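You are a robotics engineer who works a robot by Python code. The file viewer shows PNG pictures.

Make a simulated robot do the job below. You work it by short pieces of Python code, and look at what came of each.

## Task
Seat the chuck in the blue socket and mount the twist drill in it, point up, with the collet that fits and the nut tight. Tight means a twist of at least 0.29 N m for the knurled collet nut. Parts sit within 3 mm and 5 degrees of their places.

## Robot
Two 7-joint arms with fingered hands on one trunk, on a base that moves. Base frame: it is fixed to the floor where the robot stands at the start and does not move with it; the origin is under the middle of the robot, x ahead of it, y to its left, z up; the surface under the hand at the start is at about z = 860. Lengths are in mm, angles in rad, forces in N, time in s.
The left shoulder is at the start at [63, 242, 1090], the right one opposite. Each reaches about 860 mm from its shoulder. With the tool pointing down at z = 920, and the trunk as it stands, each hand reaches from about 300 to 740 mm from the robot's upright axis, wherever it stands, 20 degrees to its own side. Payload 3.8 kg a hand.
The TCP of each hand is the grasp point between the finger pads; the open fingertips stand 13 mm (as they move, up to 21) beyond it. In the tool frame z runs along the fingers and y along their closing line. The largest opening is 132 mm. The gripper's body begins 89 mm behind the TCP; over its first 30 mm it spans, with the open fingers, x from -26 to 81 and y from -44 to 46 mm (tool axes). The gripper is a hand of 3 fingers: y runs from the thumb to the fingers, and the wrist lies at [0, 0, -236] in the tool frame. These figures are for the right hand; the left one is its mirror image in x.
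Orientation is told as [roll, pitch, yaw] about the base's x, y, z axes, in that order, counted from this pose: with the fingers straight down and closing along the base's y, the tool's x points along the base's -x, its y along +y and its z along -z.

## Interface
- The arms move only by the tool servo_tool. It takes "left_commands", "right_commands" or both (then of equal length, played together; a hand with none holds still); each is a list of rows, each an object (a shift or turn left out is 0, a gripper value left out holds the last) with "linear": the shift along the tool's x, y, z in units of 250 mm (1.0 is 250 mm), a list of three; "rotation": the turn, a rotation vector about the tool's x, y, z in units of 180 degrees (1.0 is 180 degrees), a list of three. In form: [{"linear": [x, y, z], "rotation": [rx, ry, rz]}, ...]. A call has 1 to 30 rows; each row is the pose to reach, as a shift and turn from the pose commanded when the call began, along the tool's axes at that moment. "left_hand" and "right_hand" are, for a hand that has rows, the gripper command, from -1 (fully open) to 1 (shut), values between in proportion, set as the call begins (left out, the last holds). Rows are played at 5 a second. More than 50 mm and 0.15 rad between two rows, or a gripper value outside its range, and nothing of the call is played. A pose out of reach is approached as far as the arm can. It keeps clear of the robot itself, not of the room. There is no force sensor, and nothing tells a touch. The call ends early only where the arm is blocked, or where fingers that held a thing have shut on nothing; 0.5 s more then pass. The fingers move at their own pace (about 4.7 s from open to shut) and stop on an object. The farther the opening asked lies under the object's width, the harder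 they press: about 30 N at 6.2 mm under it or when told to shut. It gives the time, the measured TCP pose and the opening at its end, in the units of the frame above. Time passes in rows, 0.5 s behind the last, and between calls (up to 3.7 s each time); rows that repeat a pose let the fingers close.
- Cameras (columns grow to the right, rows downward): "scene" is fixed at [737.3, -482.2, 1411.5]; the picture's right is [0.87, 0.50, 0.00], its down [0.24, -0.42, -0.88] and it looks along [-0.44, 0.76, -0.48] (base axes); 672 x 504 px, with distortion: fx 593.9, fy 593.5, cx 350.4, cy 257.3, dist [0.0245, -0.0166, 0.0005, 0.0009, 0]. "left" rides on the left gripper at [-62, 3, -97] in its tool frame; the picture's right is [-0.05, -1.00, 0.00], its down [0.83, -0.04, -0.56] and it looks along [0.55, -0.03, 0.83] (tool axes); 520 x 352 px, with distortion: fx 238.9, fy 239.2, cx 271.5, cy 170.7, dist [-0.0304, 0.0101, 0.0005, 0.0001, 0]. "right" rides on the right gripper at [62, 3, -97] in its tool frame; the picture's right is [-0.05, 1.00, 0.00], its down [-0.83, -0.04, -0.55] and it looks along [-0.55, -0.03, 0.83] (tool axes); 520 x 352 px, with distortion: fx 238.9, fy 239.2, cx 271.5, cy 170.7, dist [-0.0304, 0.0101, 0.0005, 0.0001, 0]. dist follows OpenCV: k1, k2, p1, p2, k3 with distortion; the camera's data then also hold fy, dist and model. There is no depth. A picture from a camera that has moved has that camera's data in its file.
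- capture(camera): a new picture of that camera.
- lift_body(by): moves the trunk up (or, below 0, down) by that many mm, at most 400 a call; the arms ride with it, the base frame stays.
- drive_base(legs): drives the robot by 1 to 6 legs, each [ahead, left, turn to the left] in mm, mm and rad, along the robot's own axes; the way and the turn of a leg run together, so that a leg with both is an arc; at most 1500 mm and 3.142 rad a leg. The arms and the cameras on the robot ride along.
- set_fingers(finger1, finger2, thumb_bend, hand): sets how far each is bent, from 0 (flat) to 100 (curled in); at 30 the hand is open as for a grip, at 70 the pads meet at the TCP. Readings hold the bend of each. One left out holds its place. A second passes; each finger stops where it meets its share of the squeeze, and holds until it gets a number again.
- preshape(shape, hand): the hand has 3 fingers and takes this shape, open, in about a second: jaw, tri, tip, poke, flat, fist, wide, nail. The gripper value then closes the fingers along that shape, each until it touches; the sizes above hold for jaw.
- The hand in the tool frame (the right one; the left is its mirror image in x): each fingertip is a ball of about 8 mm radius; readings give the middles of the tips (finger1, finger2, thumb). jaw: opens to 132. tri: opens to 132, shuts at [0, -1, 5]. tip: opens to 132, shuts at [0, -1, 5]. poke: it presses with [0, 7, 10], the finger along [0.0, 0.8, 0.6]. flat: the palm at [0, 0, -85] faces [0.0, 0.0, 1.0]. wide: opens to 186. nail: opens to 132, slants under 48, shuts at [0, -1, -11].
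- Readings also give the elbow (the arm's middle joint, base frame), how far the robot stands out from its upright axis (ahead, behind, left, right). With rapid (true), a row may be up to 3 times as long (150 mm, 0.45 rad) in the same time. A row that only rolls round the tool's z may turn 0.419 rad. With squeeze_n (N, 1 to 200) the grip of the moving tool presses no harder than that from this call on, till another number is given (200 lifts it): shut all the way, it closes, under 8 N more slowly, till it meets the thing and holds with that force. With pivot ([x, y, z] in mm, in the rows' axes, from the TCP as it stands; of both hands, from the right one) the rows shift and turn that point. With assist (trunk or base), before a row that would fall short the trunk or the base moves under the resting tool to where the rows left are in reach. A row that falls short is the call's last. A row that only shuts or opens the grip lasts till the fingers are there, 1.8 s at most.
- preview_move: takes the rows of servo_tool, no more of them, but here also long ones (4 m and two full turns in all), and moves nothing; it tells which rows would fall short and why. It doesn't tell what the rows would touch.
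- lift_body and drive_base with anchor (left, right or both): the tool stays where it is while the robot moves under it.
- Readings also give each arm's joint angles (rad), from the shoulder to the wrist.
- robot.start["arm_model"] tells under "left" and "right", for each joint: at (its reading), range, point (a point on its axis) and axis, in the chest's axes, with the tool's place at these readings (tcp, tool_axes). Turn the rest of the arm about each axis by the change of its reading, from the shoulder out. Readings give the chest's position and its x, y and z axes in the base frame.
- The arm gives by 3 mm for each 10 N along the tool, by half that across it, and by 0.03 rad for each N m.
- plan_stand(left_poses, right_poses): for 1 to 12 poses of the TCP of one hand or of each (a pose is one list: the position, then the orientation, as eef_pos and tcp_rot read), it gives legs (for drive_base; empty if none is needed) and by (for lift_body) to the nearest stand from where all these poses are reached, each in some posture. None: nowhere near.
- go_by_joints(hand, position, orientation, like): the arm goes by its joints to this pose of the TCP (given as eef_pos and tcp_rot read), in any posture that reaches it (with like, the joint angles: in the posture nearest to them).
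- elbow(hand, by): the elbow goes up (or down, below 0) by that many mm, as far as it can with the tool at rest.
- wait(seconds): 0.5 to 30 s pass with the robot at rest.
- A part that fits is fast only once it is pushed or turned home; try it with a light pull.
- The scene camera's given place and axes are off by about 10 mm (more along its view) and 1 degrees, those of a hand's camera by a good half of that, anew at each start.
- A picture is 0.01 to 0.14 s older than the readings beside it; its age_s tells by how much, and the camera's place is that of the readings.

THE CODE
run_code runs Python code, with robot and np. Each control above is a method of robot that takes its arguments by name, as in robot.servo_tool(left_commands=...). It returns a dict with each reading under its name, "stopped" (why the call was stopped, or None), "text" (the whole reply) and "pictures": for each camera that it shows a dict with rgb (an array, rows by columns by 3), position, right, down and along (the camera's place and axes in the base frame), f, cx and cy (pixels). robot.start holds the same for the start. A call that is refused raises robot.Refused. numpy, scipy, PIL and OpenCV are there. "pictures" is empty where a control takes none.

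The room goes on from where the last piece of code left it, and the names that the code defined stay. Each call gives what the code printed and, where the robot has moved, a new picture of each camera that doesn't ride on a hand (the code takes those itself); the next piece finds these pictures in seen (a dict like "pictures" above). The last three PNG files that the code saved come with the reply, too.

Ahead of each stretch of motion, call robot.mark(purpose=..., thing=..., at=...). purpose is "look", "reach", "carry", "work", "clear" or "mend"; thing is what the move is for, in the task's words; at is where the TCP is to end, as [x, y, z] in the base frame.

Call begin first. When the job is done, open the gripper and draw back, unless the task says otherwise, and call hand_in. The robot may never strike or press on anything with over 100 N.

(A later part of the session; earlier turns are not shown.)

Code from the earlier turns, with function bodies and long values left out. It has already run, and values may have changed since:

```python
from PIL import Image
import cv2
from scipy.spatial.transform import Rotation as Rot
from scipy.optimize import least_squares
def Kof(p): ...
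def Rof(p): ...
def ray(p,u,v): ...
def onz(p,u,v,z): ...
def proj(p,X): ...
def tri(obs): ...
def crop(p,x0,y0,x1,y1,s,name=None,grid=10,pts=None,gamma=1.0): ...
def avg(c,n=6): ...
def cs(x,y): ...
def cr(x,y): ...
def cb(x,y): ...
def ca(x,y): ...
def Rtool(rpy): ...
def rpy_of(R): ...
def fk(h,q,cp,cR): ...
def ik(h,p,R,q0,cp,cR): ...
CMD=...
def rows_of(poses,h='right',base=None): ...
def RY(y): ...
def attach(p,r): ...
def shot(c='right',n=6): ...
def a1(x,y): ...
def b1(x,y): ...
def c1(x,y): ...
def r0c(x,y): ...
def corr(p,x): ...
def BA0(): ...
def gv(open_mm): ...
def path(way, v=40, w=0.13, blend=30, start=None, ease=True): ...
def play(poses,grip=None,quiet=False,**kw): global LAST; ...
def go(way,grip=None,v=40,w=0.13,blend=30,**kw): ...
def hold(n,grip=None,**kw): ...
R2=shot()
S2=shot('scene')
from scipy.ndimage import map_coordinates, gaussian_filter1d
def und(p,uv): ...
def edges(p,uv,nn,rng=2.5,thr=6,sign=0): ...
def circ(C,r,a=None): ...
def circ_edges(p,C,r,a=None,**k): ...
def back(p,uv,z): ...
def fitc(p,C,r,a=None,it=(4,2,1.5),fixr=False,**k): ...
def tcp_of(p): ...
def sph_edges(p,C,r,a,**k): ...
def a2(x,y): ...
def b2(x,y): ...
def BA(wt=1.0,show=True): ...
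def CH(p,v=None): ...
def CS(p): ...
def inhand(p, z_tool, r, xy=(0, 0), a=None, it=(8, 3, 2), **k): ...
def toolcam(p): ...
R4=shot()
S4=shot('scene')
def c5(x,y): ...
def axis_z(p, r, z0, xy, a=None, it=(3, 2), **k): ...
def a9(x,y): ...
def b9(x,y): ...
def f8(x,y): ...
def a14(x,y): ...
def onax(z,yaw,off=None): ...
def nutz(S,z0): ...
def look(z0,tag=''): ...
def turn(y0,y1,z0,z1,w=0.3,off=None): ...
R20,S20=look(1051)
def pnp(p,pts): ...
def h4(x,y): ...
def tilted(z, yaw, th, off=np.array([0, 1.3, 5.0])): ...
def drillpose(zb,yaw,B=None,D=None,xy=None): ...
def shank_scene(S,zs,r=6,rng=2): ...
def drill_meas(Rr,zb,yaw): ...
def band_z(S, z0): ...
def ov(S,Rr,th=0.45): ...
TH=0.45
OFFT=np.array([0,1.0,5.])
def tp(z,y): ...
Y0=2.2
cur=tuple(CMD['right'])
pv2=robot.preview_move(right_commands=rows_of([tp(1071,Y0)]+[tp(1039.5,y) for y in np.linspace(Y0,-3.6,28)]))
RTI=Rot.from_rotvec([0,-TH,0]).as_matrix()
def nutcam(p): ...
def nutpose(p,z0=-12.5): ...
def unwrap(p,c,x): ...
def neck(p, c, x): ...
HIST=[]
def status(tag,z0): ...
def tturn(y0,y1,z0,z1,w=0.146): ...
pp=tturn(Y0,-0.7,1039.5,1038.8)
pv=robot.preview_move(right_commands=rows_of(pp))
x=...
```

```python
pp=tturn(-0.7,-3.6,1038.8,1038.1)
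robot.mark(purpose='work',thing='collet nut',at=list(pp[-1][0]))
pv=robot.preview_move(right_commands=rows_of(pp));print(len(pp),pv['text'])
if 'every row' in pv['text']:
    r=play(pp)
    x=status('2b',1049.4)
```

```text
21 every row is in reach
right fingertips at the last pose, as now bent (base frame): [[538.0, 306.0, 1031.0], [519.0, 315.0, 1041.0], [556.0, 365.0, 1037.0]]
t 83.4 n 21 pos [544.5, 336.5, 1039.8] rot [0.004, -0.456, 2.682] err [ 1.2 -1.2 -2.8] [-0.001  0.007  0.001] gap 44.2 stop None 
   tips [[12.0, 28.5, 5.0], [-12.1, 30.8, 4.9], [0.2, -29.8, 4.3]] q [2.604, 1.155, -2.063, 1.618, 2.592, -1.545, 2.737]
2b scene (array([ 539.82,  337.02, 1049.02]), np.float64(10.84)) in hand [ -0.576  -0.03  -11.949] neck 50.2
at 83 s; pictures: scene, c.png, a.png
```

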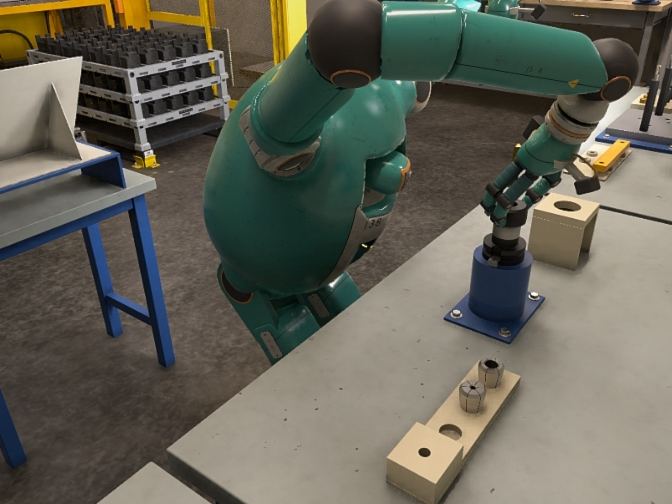

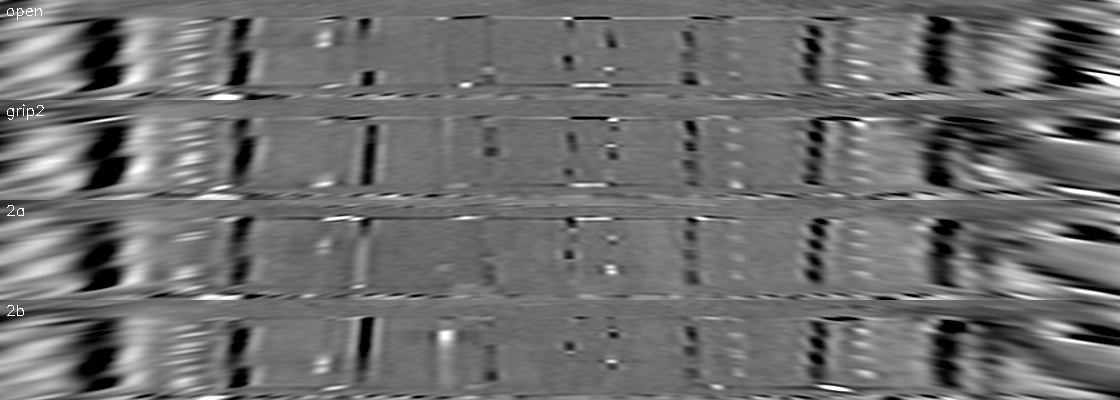

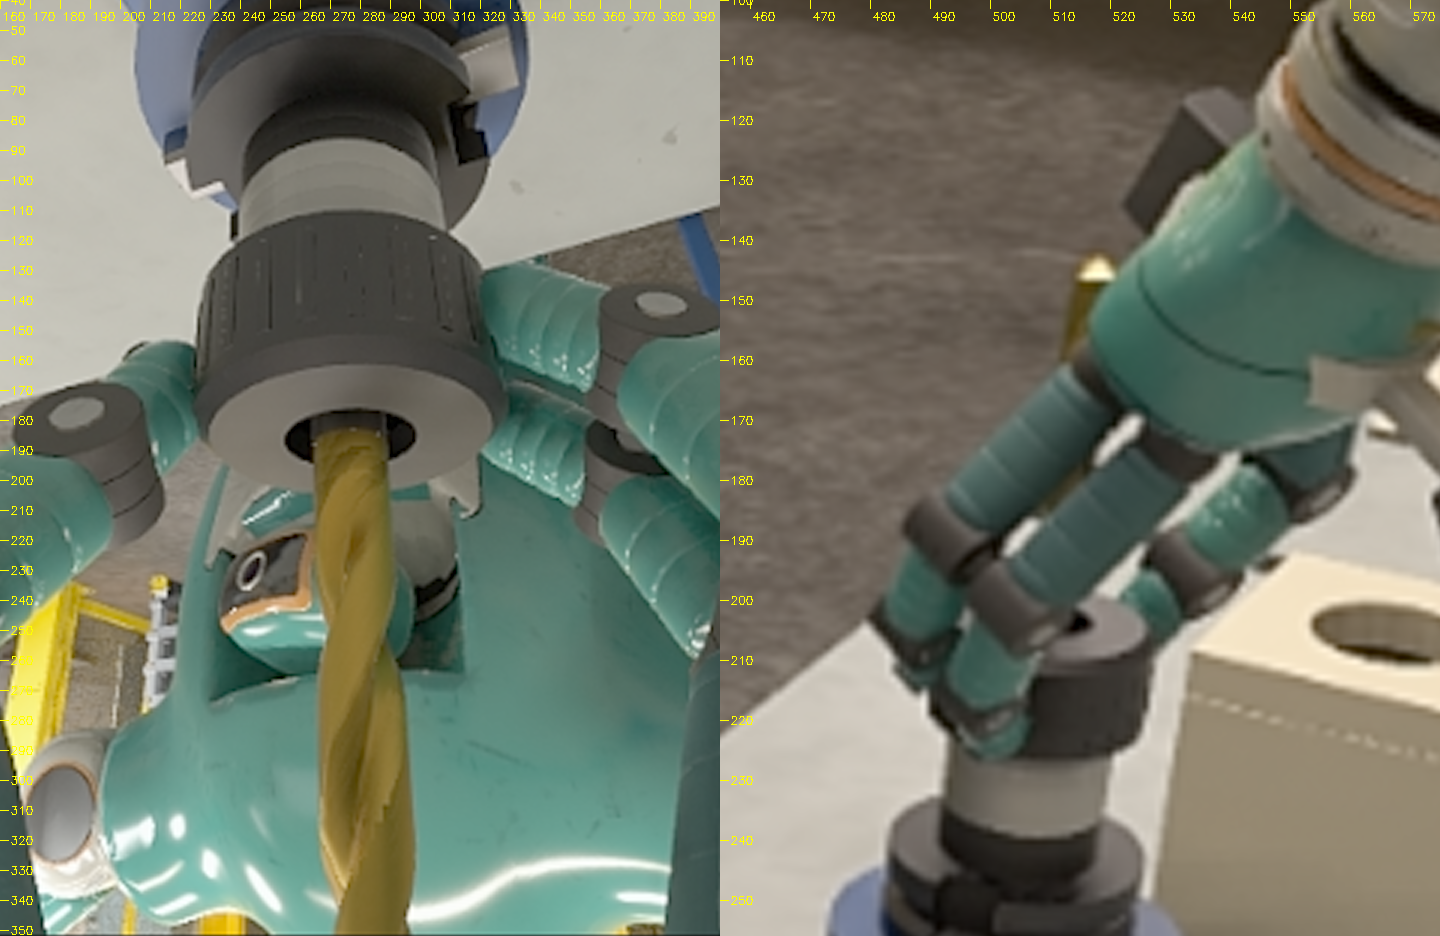

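```python
def swingback(y0,y1,z):
    robot.mark(purpose='reach',thing='collet nut',at=list(tp(z,y1)[0]))
    cur=tuple(CMD['right'])
    ys=[y0,y1] if abs(y1-y0)<=3.0 else [y0,(y0+y1)/2,y1]
    for i in range(len(ys)-1):
        pp=([cur]*2 if i==0 else [])+tturn(ys[i],ys[i+1],z,z)
        pv=robot.preview_move(right_commands=rows_of(pp));assert 'every row' in pv['text'],pv['text']
        r=play(pp,grip=gv(59) if i==0 else None);assert not r['stopped']
def stroke(y0,y1,z0,z1,w=0.146):
    pp=tturn(y0,y1,z0,z1,w)
    robot.mark(purpose='work',thing='collet nut',at=list(pp[-1][0]))
    pv=robot.preview_move(right_commands=rows_of(pp));assert 'every row' in pv['text'],pv['text']
    return play(pp)
swingback(-3.6,Y0,1038.1)
robot.mark(purpose='work',thing='collet nut',at=list(tp(1037.4,-0.7)[0]))
r=hold(1,grip=1.0,squeeze_n=20)
x=status('grip3',1049.3)
r=stroke(Y0,-0.7,1038.1,1037.4)
x=status('3a',1048.6)
```

```text
t 89.3 n 23 pos [539.9, 337.2, 1038.9] rot [0.0, -0.451, -0.7] err [ 1.3 -1.2 -3.7] [-0.001 -0.001 -0.   ] gap 58.6 stop None 
   tips [[12.3, 36.1, 4.5], [-11.7, 36.6, 5.5], [0.2, -39.1, 4.0]] q [2.541, 1.143, -1.613, 2.203, 1.763, -1.649, 0.642]
t 94.0 n 21 pos [543.1, 336.4, 1041.3] rot [0.004, -0.448, 2.2] err [ 0.1 -0.2 -1.3] [-0.004  0.002  0.002] gap 58.6 stop None 
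   tips [[12.3, 36.1, 4.5], [-11.7, 36.6, 5.5], [0.2, -39.1, 4.0]] q [2.124, 1.358, -1.353, 1.773, 2.33, -1.557, -2.843]
t 95.4 n 1 pos [544.0, 335.7, 1040.7] rot [0.006, -0.447, 2.196] err [ 1.  -0.9 -1.9] [-0.006  0.003 -0.001] gap 44.1 stop None 
   tips [[11.5, 30.3, 5.1], [-11.3, 31.2, 5.0], [-0.3, -29.6, 3.9]] q [2.124, 1.358, -1.354, 1.775, 2.328, -1.557, -2.841]
grip3 scene (array([ 540.2 ,  337.11, 1049.07]), np.float64(10.5)) in hand [  0.996   0.048 -11.649] neck 49.4
t 100.0 n 21 pos [539.6, 337.2, 1039.0] rot [0.008, -0.448, -0.704] err [ 1.  -1.2 -2.9] [ 0.007 -0.003 -0.001] gap 43.6 stop None 
   tips [[11.5, 30.3, 5.1], [-12.0, 30.3, 5.8], [-0.3, -29.6, 3.9]] q [2.517, 1.147, -1.59, 2.206, 1.751, -1.658, 0.646]
3a scene (array([ 540.32,  337.14, 1048.41]), np.float64(10.57)) in hand [  0.586  -0.182 -11.762] neck 49.0
at 100 s; pictures: scene, c.png, a.png
```

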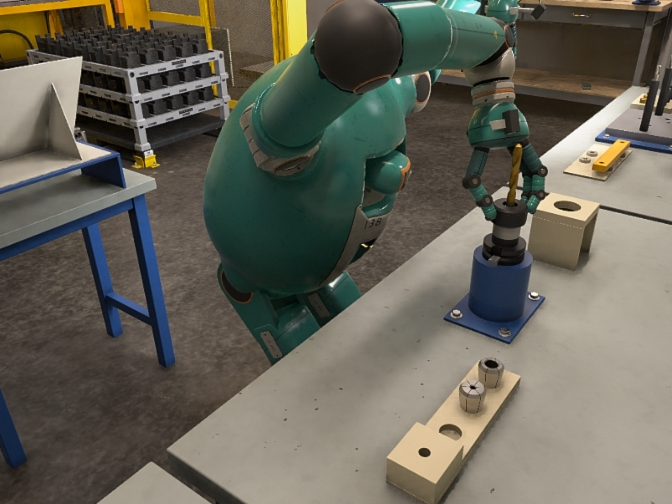

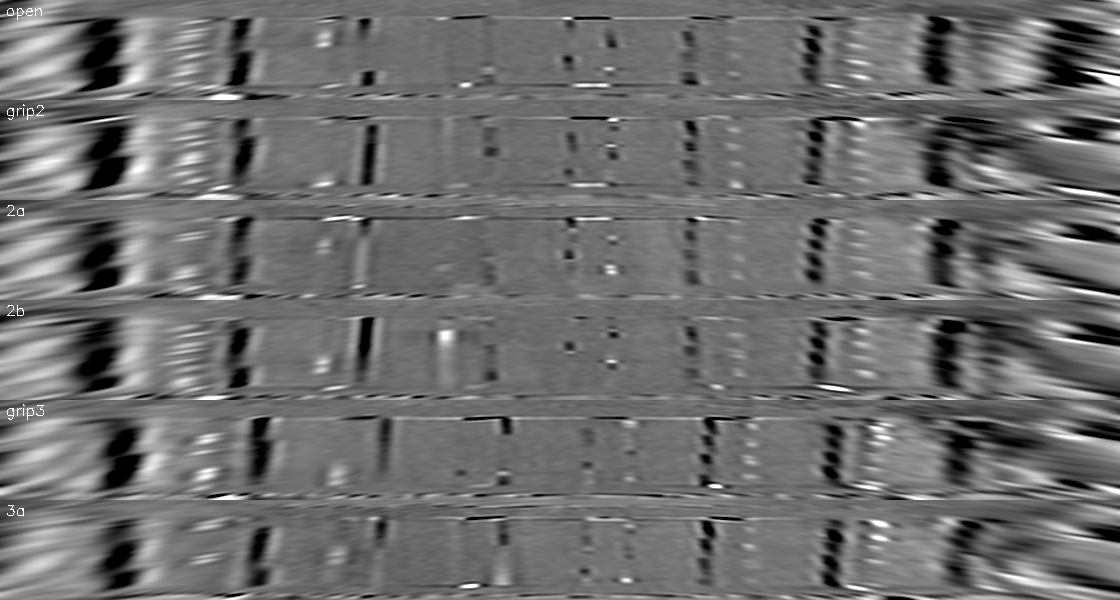

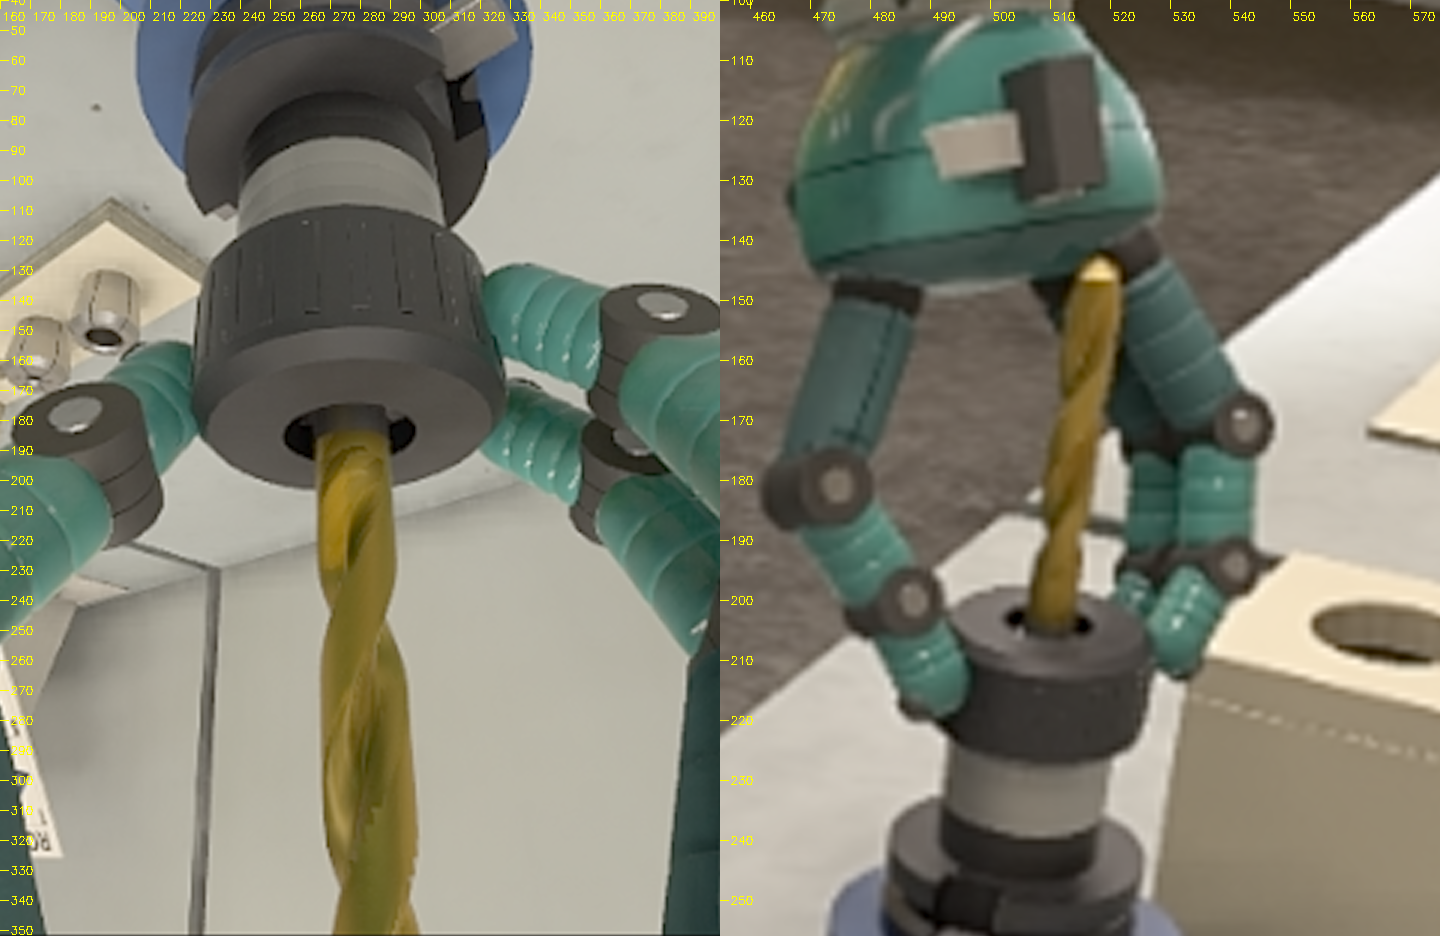

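```python
r=stroke(-0.7,-3.6,1037.4,1036.7)
x=status('3b',1047.7)
```

```text
t 104.6 n 21 pos [543.5, 335.7, 1038.8] rot [0.005, -0.453, 2.68] err [ 0.2 -2.  -2.4] [-0.003  0.005 -0.001] gap 43.6 stop None 
   tips [[11.5, 30.3, 5.1], [-12.0, 30.3, 5.8], [-0.3, -29.6, 3.9]] q [2.588, 1.161, -2.044, 1.625, 2.578, -1.545, 2.752]
3b scene (array([ 540.63,  337.21, 1047.7 ]), np.float64(10.12)) in hand [  0.489   0.033 -11.51 ] neck 48.6
at 105 s; pictures: scene, c.png, a.png
```

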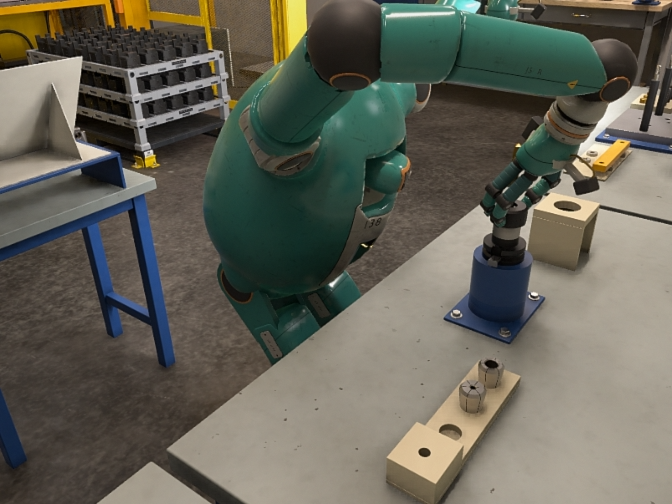

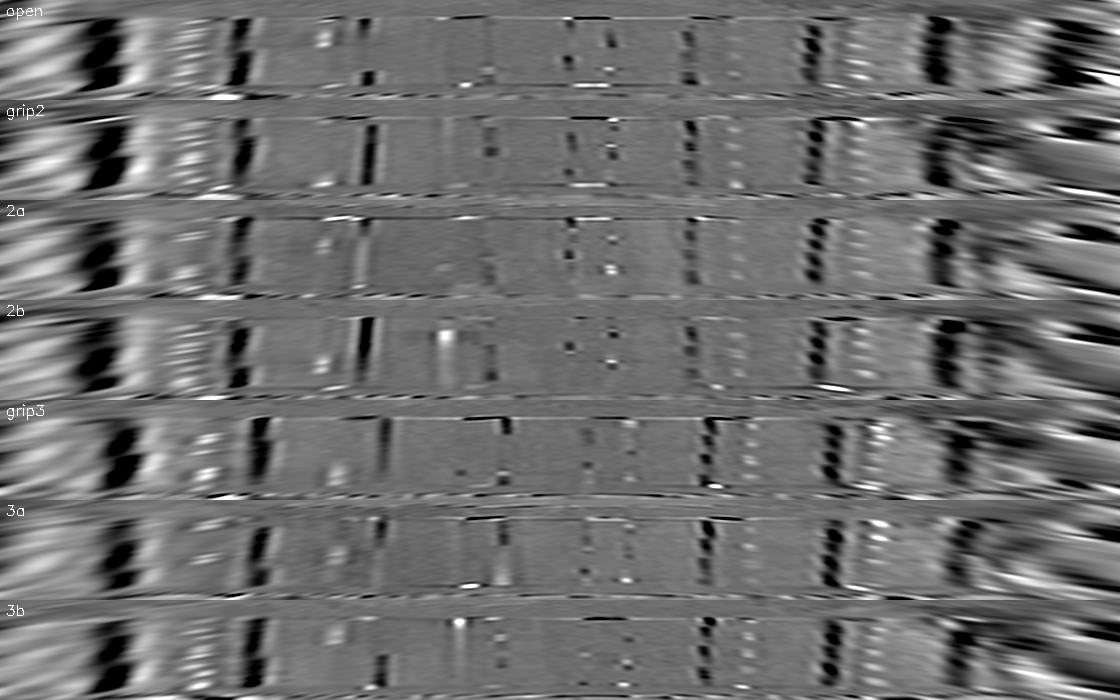

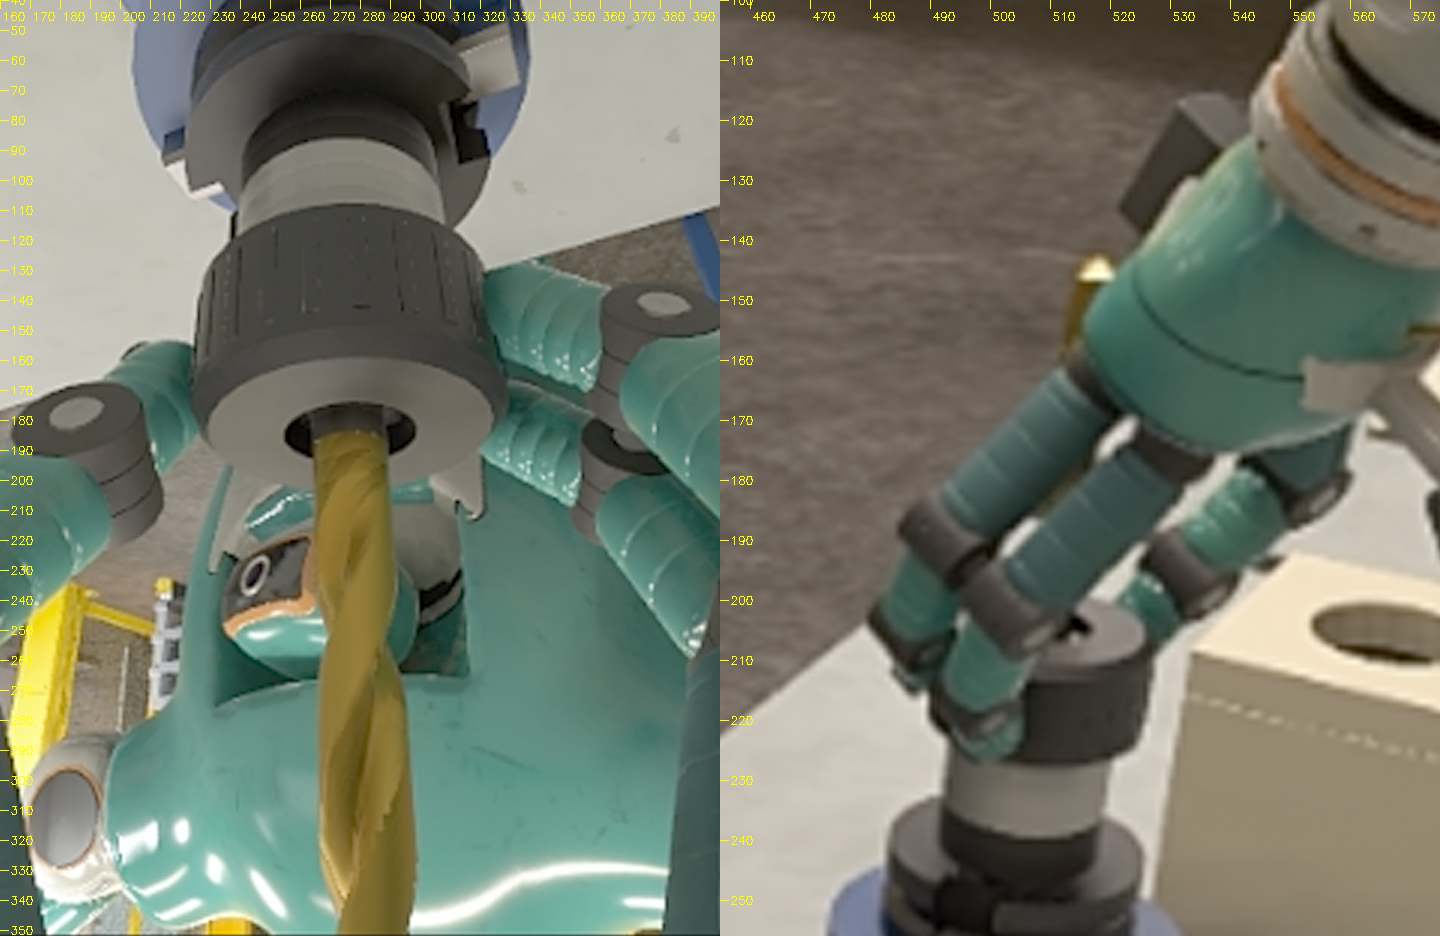

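```python
swingback(-3.6,Y0,1036.6)
robot.mark(purpose='work',thing='collet nut',at=list(tp(1036.1,0.2)[0]))
r=hold(1,grip=1.0,squeeze_n=22)
x=status('grip4',1047.7)
r=stroke(Y0,0.2,1036.6,1036.1)
x=status('4a',1047.3)
```

```text
t 110.5 n 23 pos [538.6, 336.9, 1038.3] rot [-0.001, -0.452, -0.7] err [ 0.  -1.5 -2.8] [-0.002 -0.001 -0.   ] gap 58.8 stop None 
   tips [[12.1, 36.6, 5.1], [-12.0, 36.9, 5.2], [0.4, -38.6, 4.1]] q [2.52, 1.141, -1.6, 2.208, 1.751, -1.655, 0.649]
t 115.1 n 21 pos [544.0, 334.9, 1039.2] rot [0.003, -0.45, 2.199] err [ 1.  -1.7 -1.9] [-0.002  0.002  0.   ] gap 58.8 stop None 
   tips [[12.1, 36.6, 5.1], [-12.0, 36.9, 5.2], [0.4, -38.6, 4.1]] q [2.108, 1.358, -1.335, 1.775, 2.321, -1.562, -2.84]
t 116.4 n 1 pos [543.9, 335.0, 1038.8] rot [0.005, -0.45, 2.197] err [ 0.9 -1.6 -2.3] [-0.003  0.004 -0.001] gap 44.4 stop None 
   tips [[12.8, 29.9, 5.4], [-12.5, 30.0, 5.0], [-0.2, -29.5, 3.5]] q [2.108, 1.358, -1.335, 1.777, 2.321, -1.56, -2.836]
grip4 scene (array([ 540.25,  337.12, 1047.76]), np.float64(10.5)) in hand [  0.891   0.104 -12.519] neck 47.9
t 119.8 n 15 pos [539.9, 336.2, 1037.5] rot [0.004, -0.448, 0.201] err [ 0.9 -0.2 -3.1] [0.003 0.003 0.003] gap 44.0 stop None 
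   tips [[12.8, 28.6, 5.5], [-12.5, 30.0, 5.0], [-0.2, -29.5, 3.5]] q [2.423, 1.471, -1.501, 2.374, 1.679, -1.34, -0.326]
4a scene (array([ 540.14,  337.1 , 1047.16]), np.float64(10.65)) in hand [  0.45   -0.052 -12.252] neck 47.65
at 120 s; pictures: scene, c.png, a.png
```

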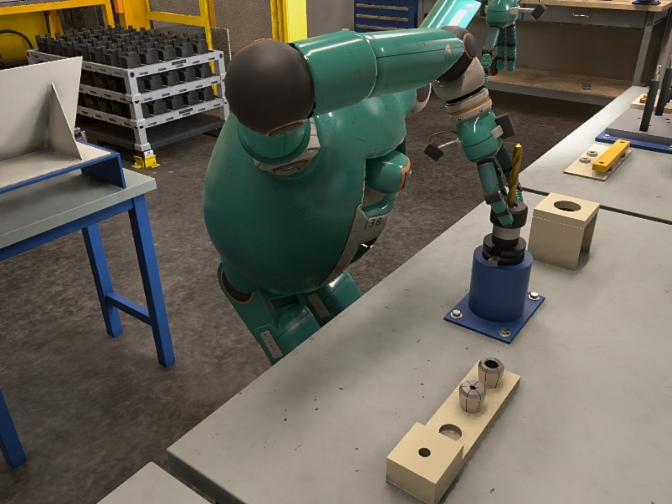

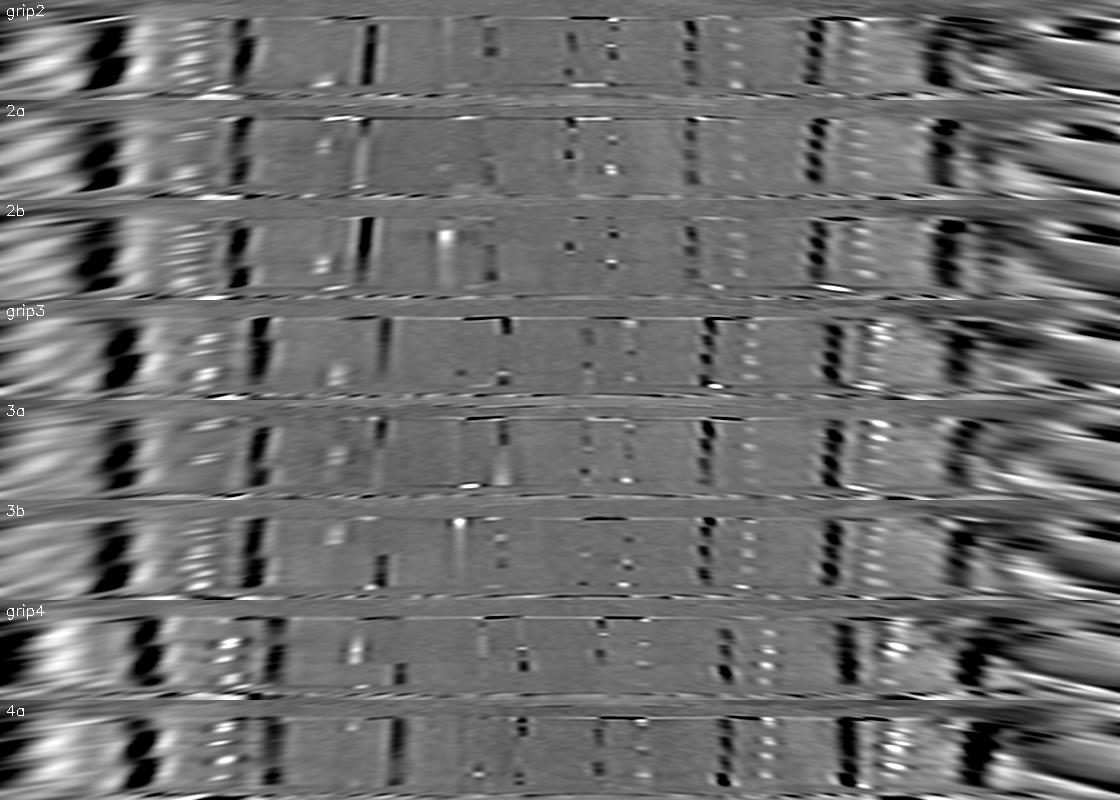

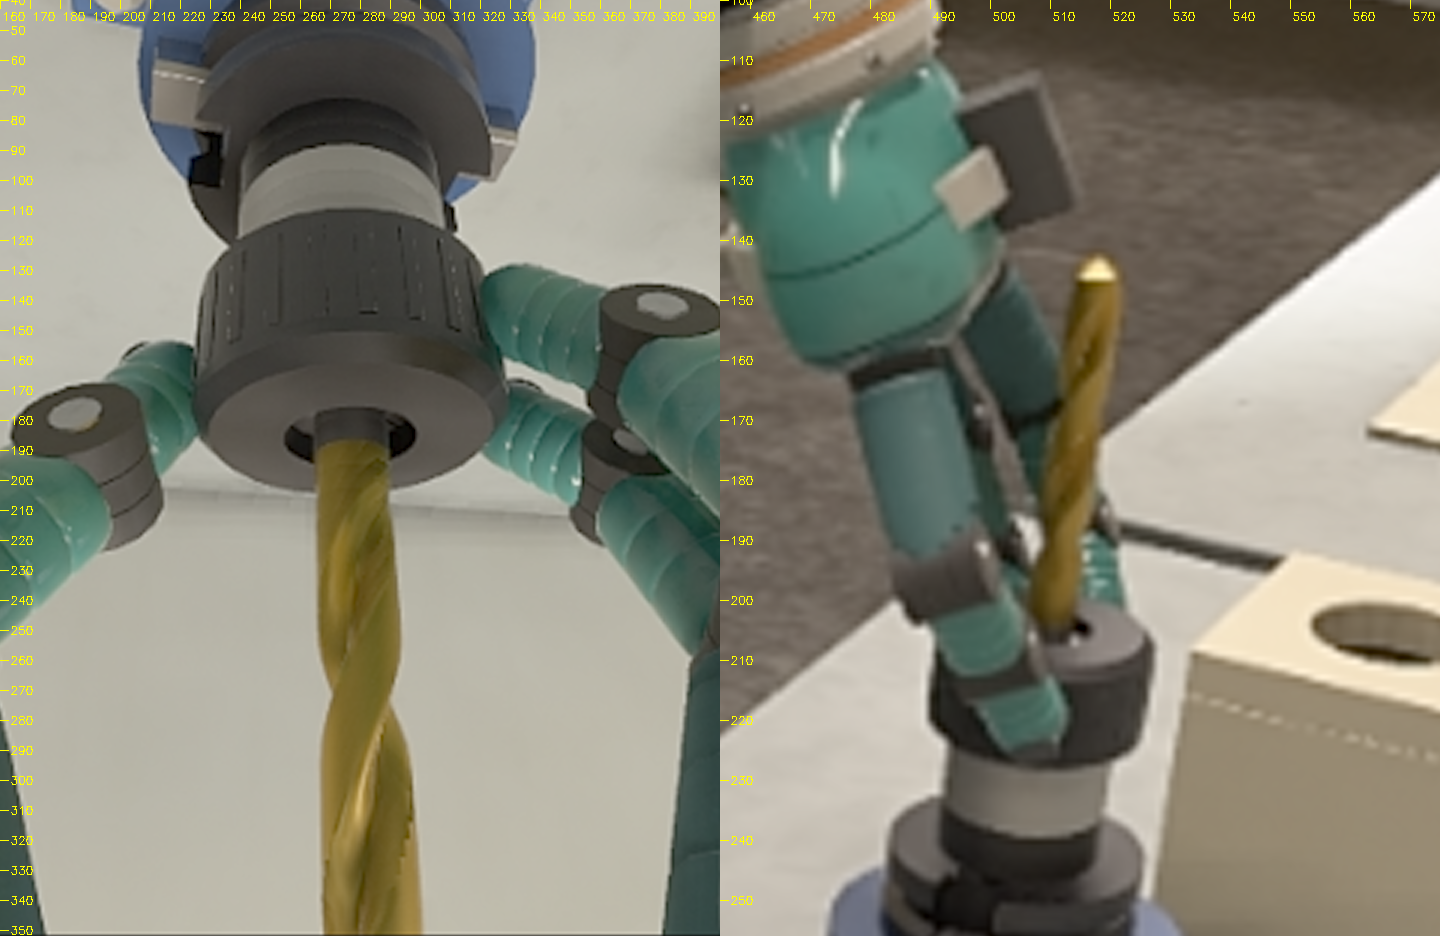

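```python
r=stroke(0.2,-1.7,1036.1,1035.6)
x=status('4b',1046.7)
```

```text
t 123.0 n 15 pos [540.9, 339.1, 1038.1] rot [0.003, -0.451, -1.699] err [ 0.7 -1.  -2. ] [-0.001 -0.003  0.002] gap 44.3 stop None 
   tips [[12.8, 28.6, 5.5], [-12.5, 30.0, 5.0], [-0.2, -29.5, 3.5]] q [2.539, 0.948, -1.749, 1.826, 2.047, -1.806, 1.389]
4b scene (array([ 540.24,  337.12, 1046.73]), np.float64(10.34)) in hand [  0.159  -0.065 -12.15 ] neck 47.5
at 123 s; pictures: scene, c.png, a.png
```

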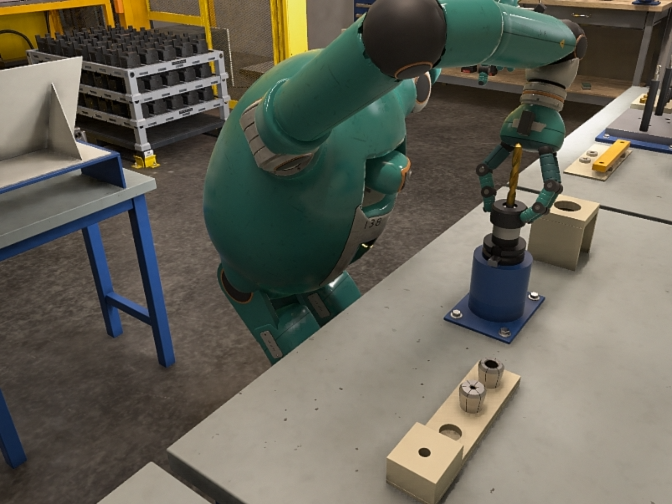

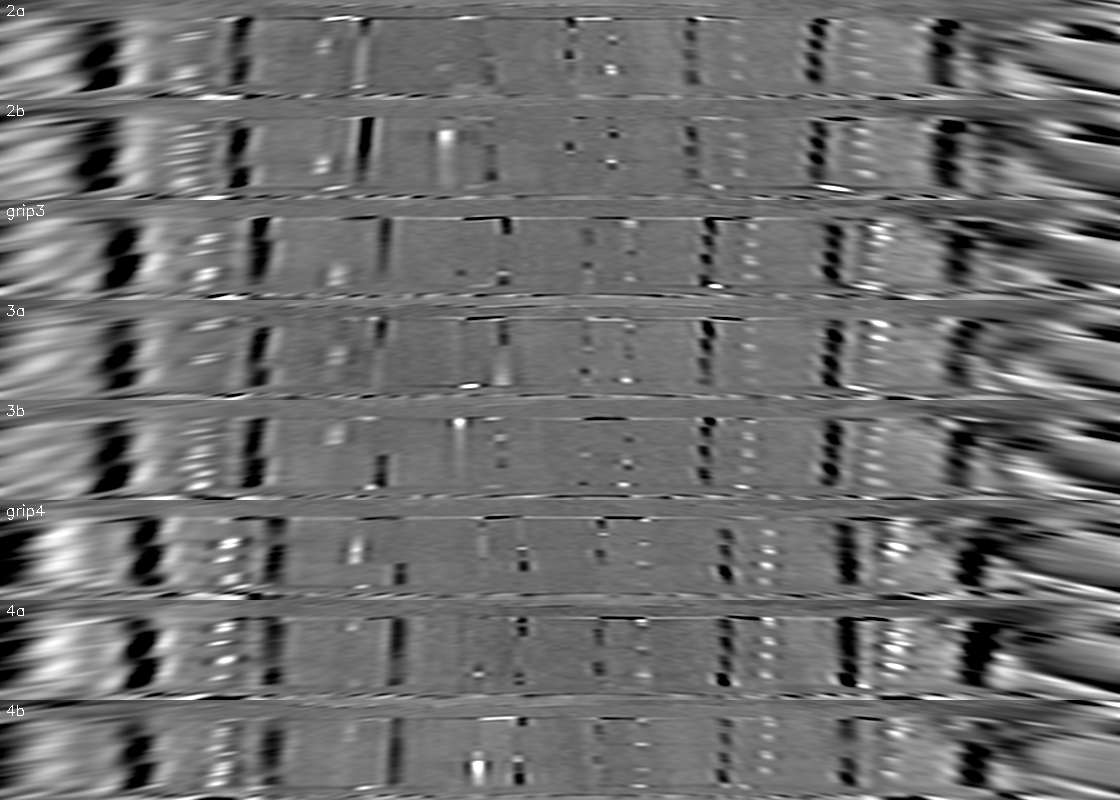

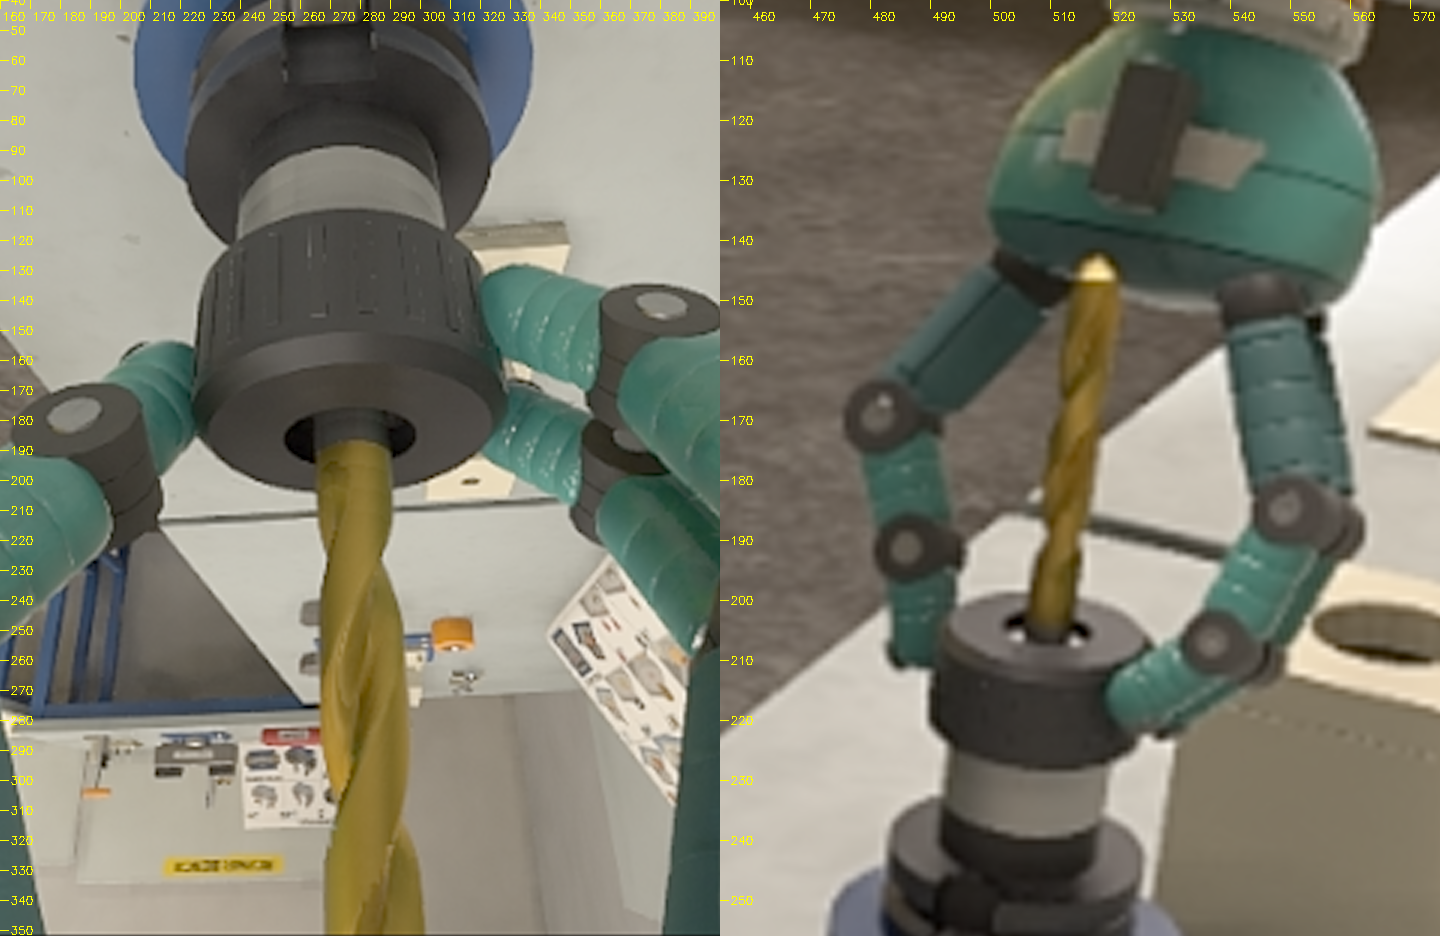

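```python
r=stroke(-1.7,-3.6,1035.6,1035.2)
x=status('4c',1046.3)
```

```text
t 126.4 n 15 pos [543.4, 336.5, 1036.7] rot [0.003, -0.453, 2.681] err [ 0.1 -1.2 -3. ] [-0.001  0.004 -0.001] gap 44.3 stop None 
   tips [[12.8, 28.6, 5.5], [-12.5, 30.0, 5.0], [-0.2, -29.5, 3.5]] q [2.564, 1.166, -2.016, 1.628, 2.562, -1.546, 2.761]
4c scene (array([ 541.8 ,  337.49, 1046.34]), np.float64(8.91)) in hand [  0.2    -0.122 -12.27 ] neck 47.0
at 126 s; pictures: scene, c.png, a.png
```

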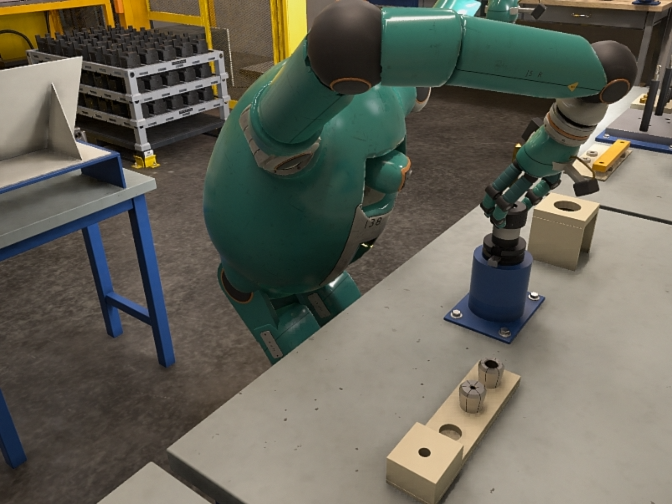

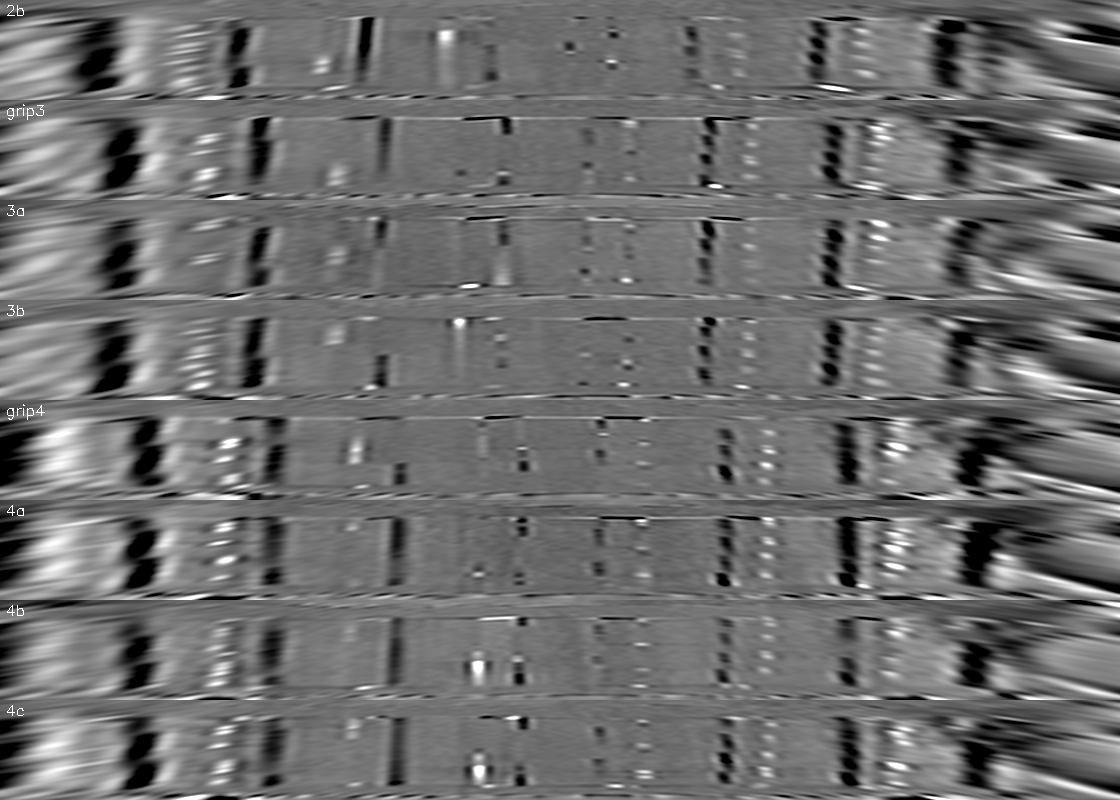

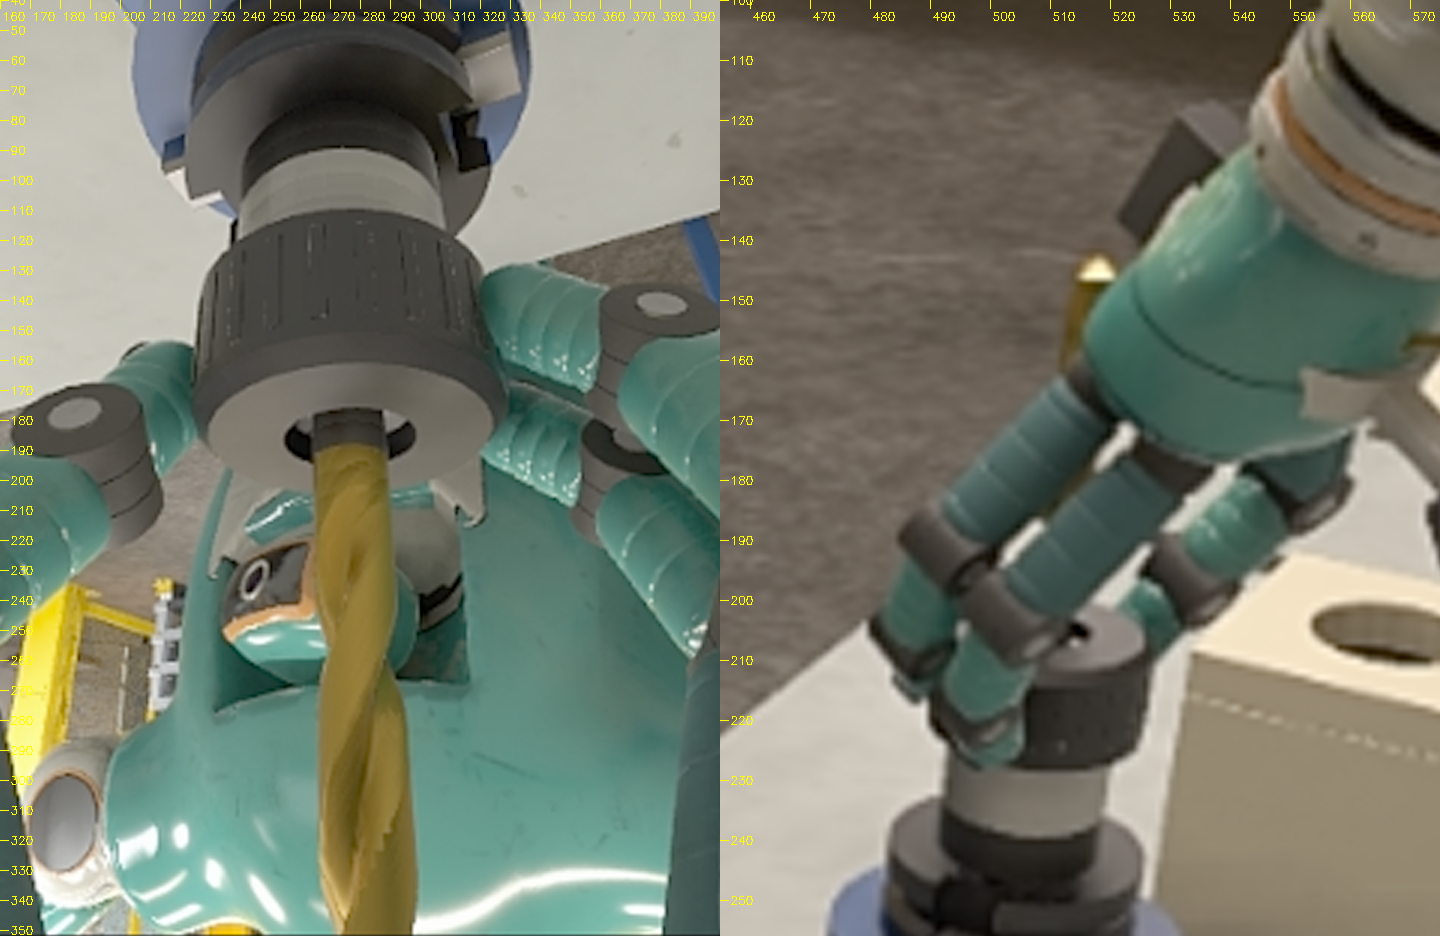

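```python
swingback(-3.6,Y0,1035.2)
robot.mark(purpose='work',thing='collet nut',at=list(tp(1034.8,0.3)[0]))
r=hold(1,grip=1.0,squeeze_n=22)
x=status('grip5',1046.3)
r=stroke(Y0,0.3,1035.2,1034.8)
x=status('5a',1045.9)
```

```text
t 132.2 n 23 pos [540.0, 337.1, 1037.9] rot [0.0, -0.451, -0.7] err [ 1.4 -1.3 -1.8] [-0.001 -0.001 -0.   ] gap 59.2 stop None 
   tips [[12.4, 36.3, 5.2], [-12.0, 37.2, 5.5], [0.6, -38.6, 3.7]] q [2.51, 1.143, -1.588, 2.208, 1.745, -1.663, 0.648]
t 136.8 n 21 pos [544.0, 335.4, 1038.0] rot [0.002, -0.448, 2.199] err [ 1.  -1.2 -1.7] [-0.003  0.    -0.   ] gap 59.2 stop None 
   tips [[12.4, 36.3, 5.2], [-12.0, 37.2, 5.5], [0.6, -38.6, 3.7]] q [2.096, 1.358, -1.33, 1.778, 2.318, -1.557, -2.84]
t 138.0 n 1 pos [543.7, 335.5, 1036.9] rot [0.004, -0.449, 2.199] err [ 0.7 -1.1 -2.8] [-0.003  0.002  0.001] gap 44.9 stop None 
   tips [[12.1, 29.6, 5.5], [-11.9, 30.2, 4.8], [-0.1, -30.3, 3.9]] q [2.096, 1.358, -1.33, 1.778, 2.318, -1.555, -2.84]
grip5 scene (array([ 540.16,  337.1 , 1046.39]), np.float64(10.35)) in hand [  0.813   0.224 -12.575] neck 46.7
t 141.3 n 15 pos [540.4, 335.1, 1035.5] rot [0.001, -0.449, 0.302] err [ 1.3 -1.1 -3.8] [0.001 0.001 0.002] gap 44.5 stop None 
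   tips [[12.1, 29.6, 5.5], [-11.9, 30.2, 4.8], [-0.1, -30.3, 3.9]] q [2.396, 1.503, -1.492, 2.372, 1.691, -1.299, -0.459]
5a scene (array([ 538.2 ,  336.62, 1045.86]), np.float64(12.3)) in hand [  0.641  -0.146 -12.38 ] neck 46.4
at 141 s; pictures: scene, c.png, a.png
```

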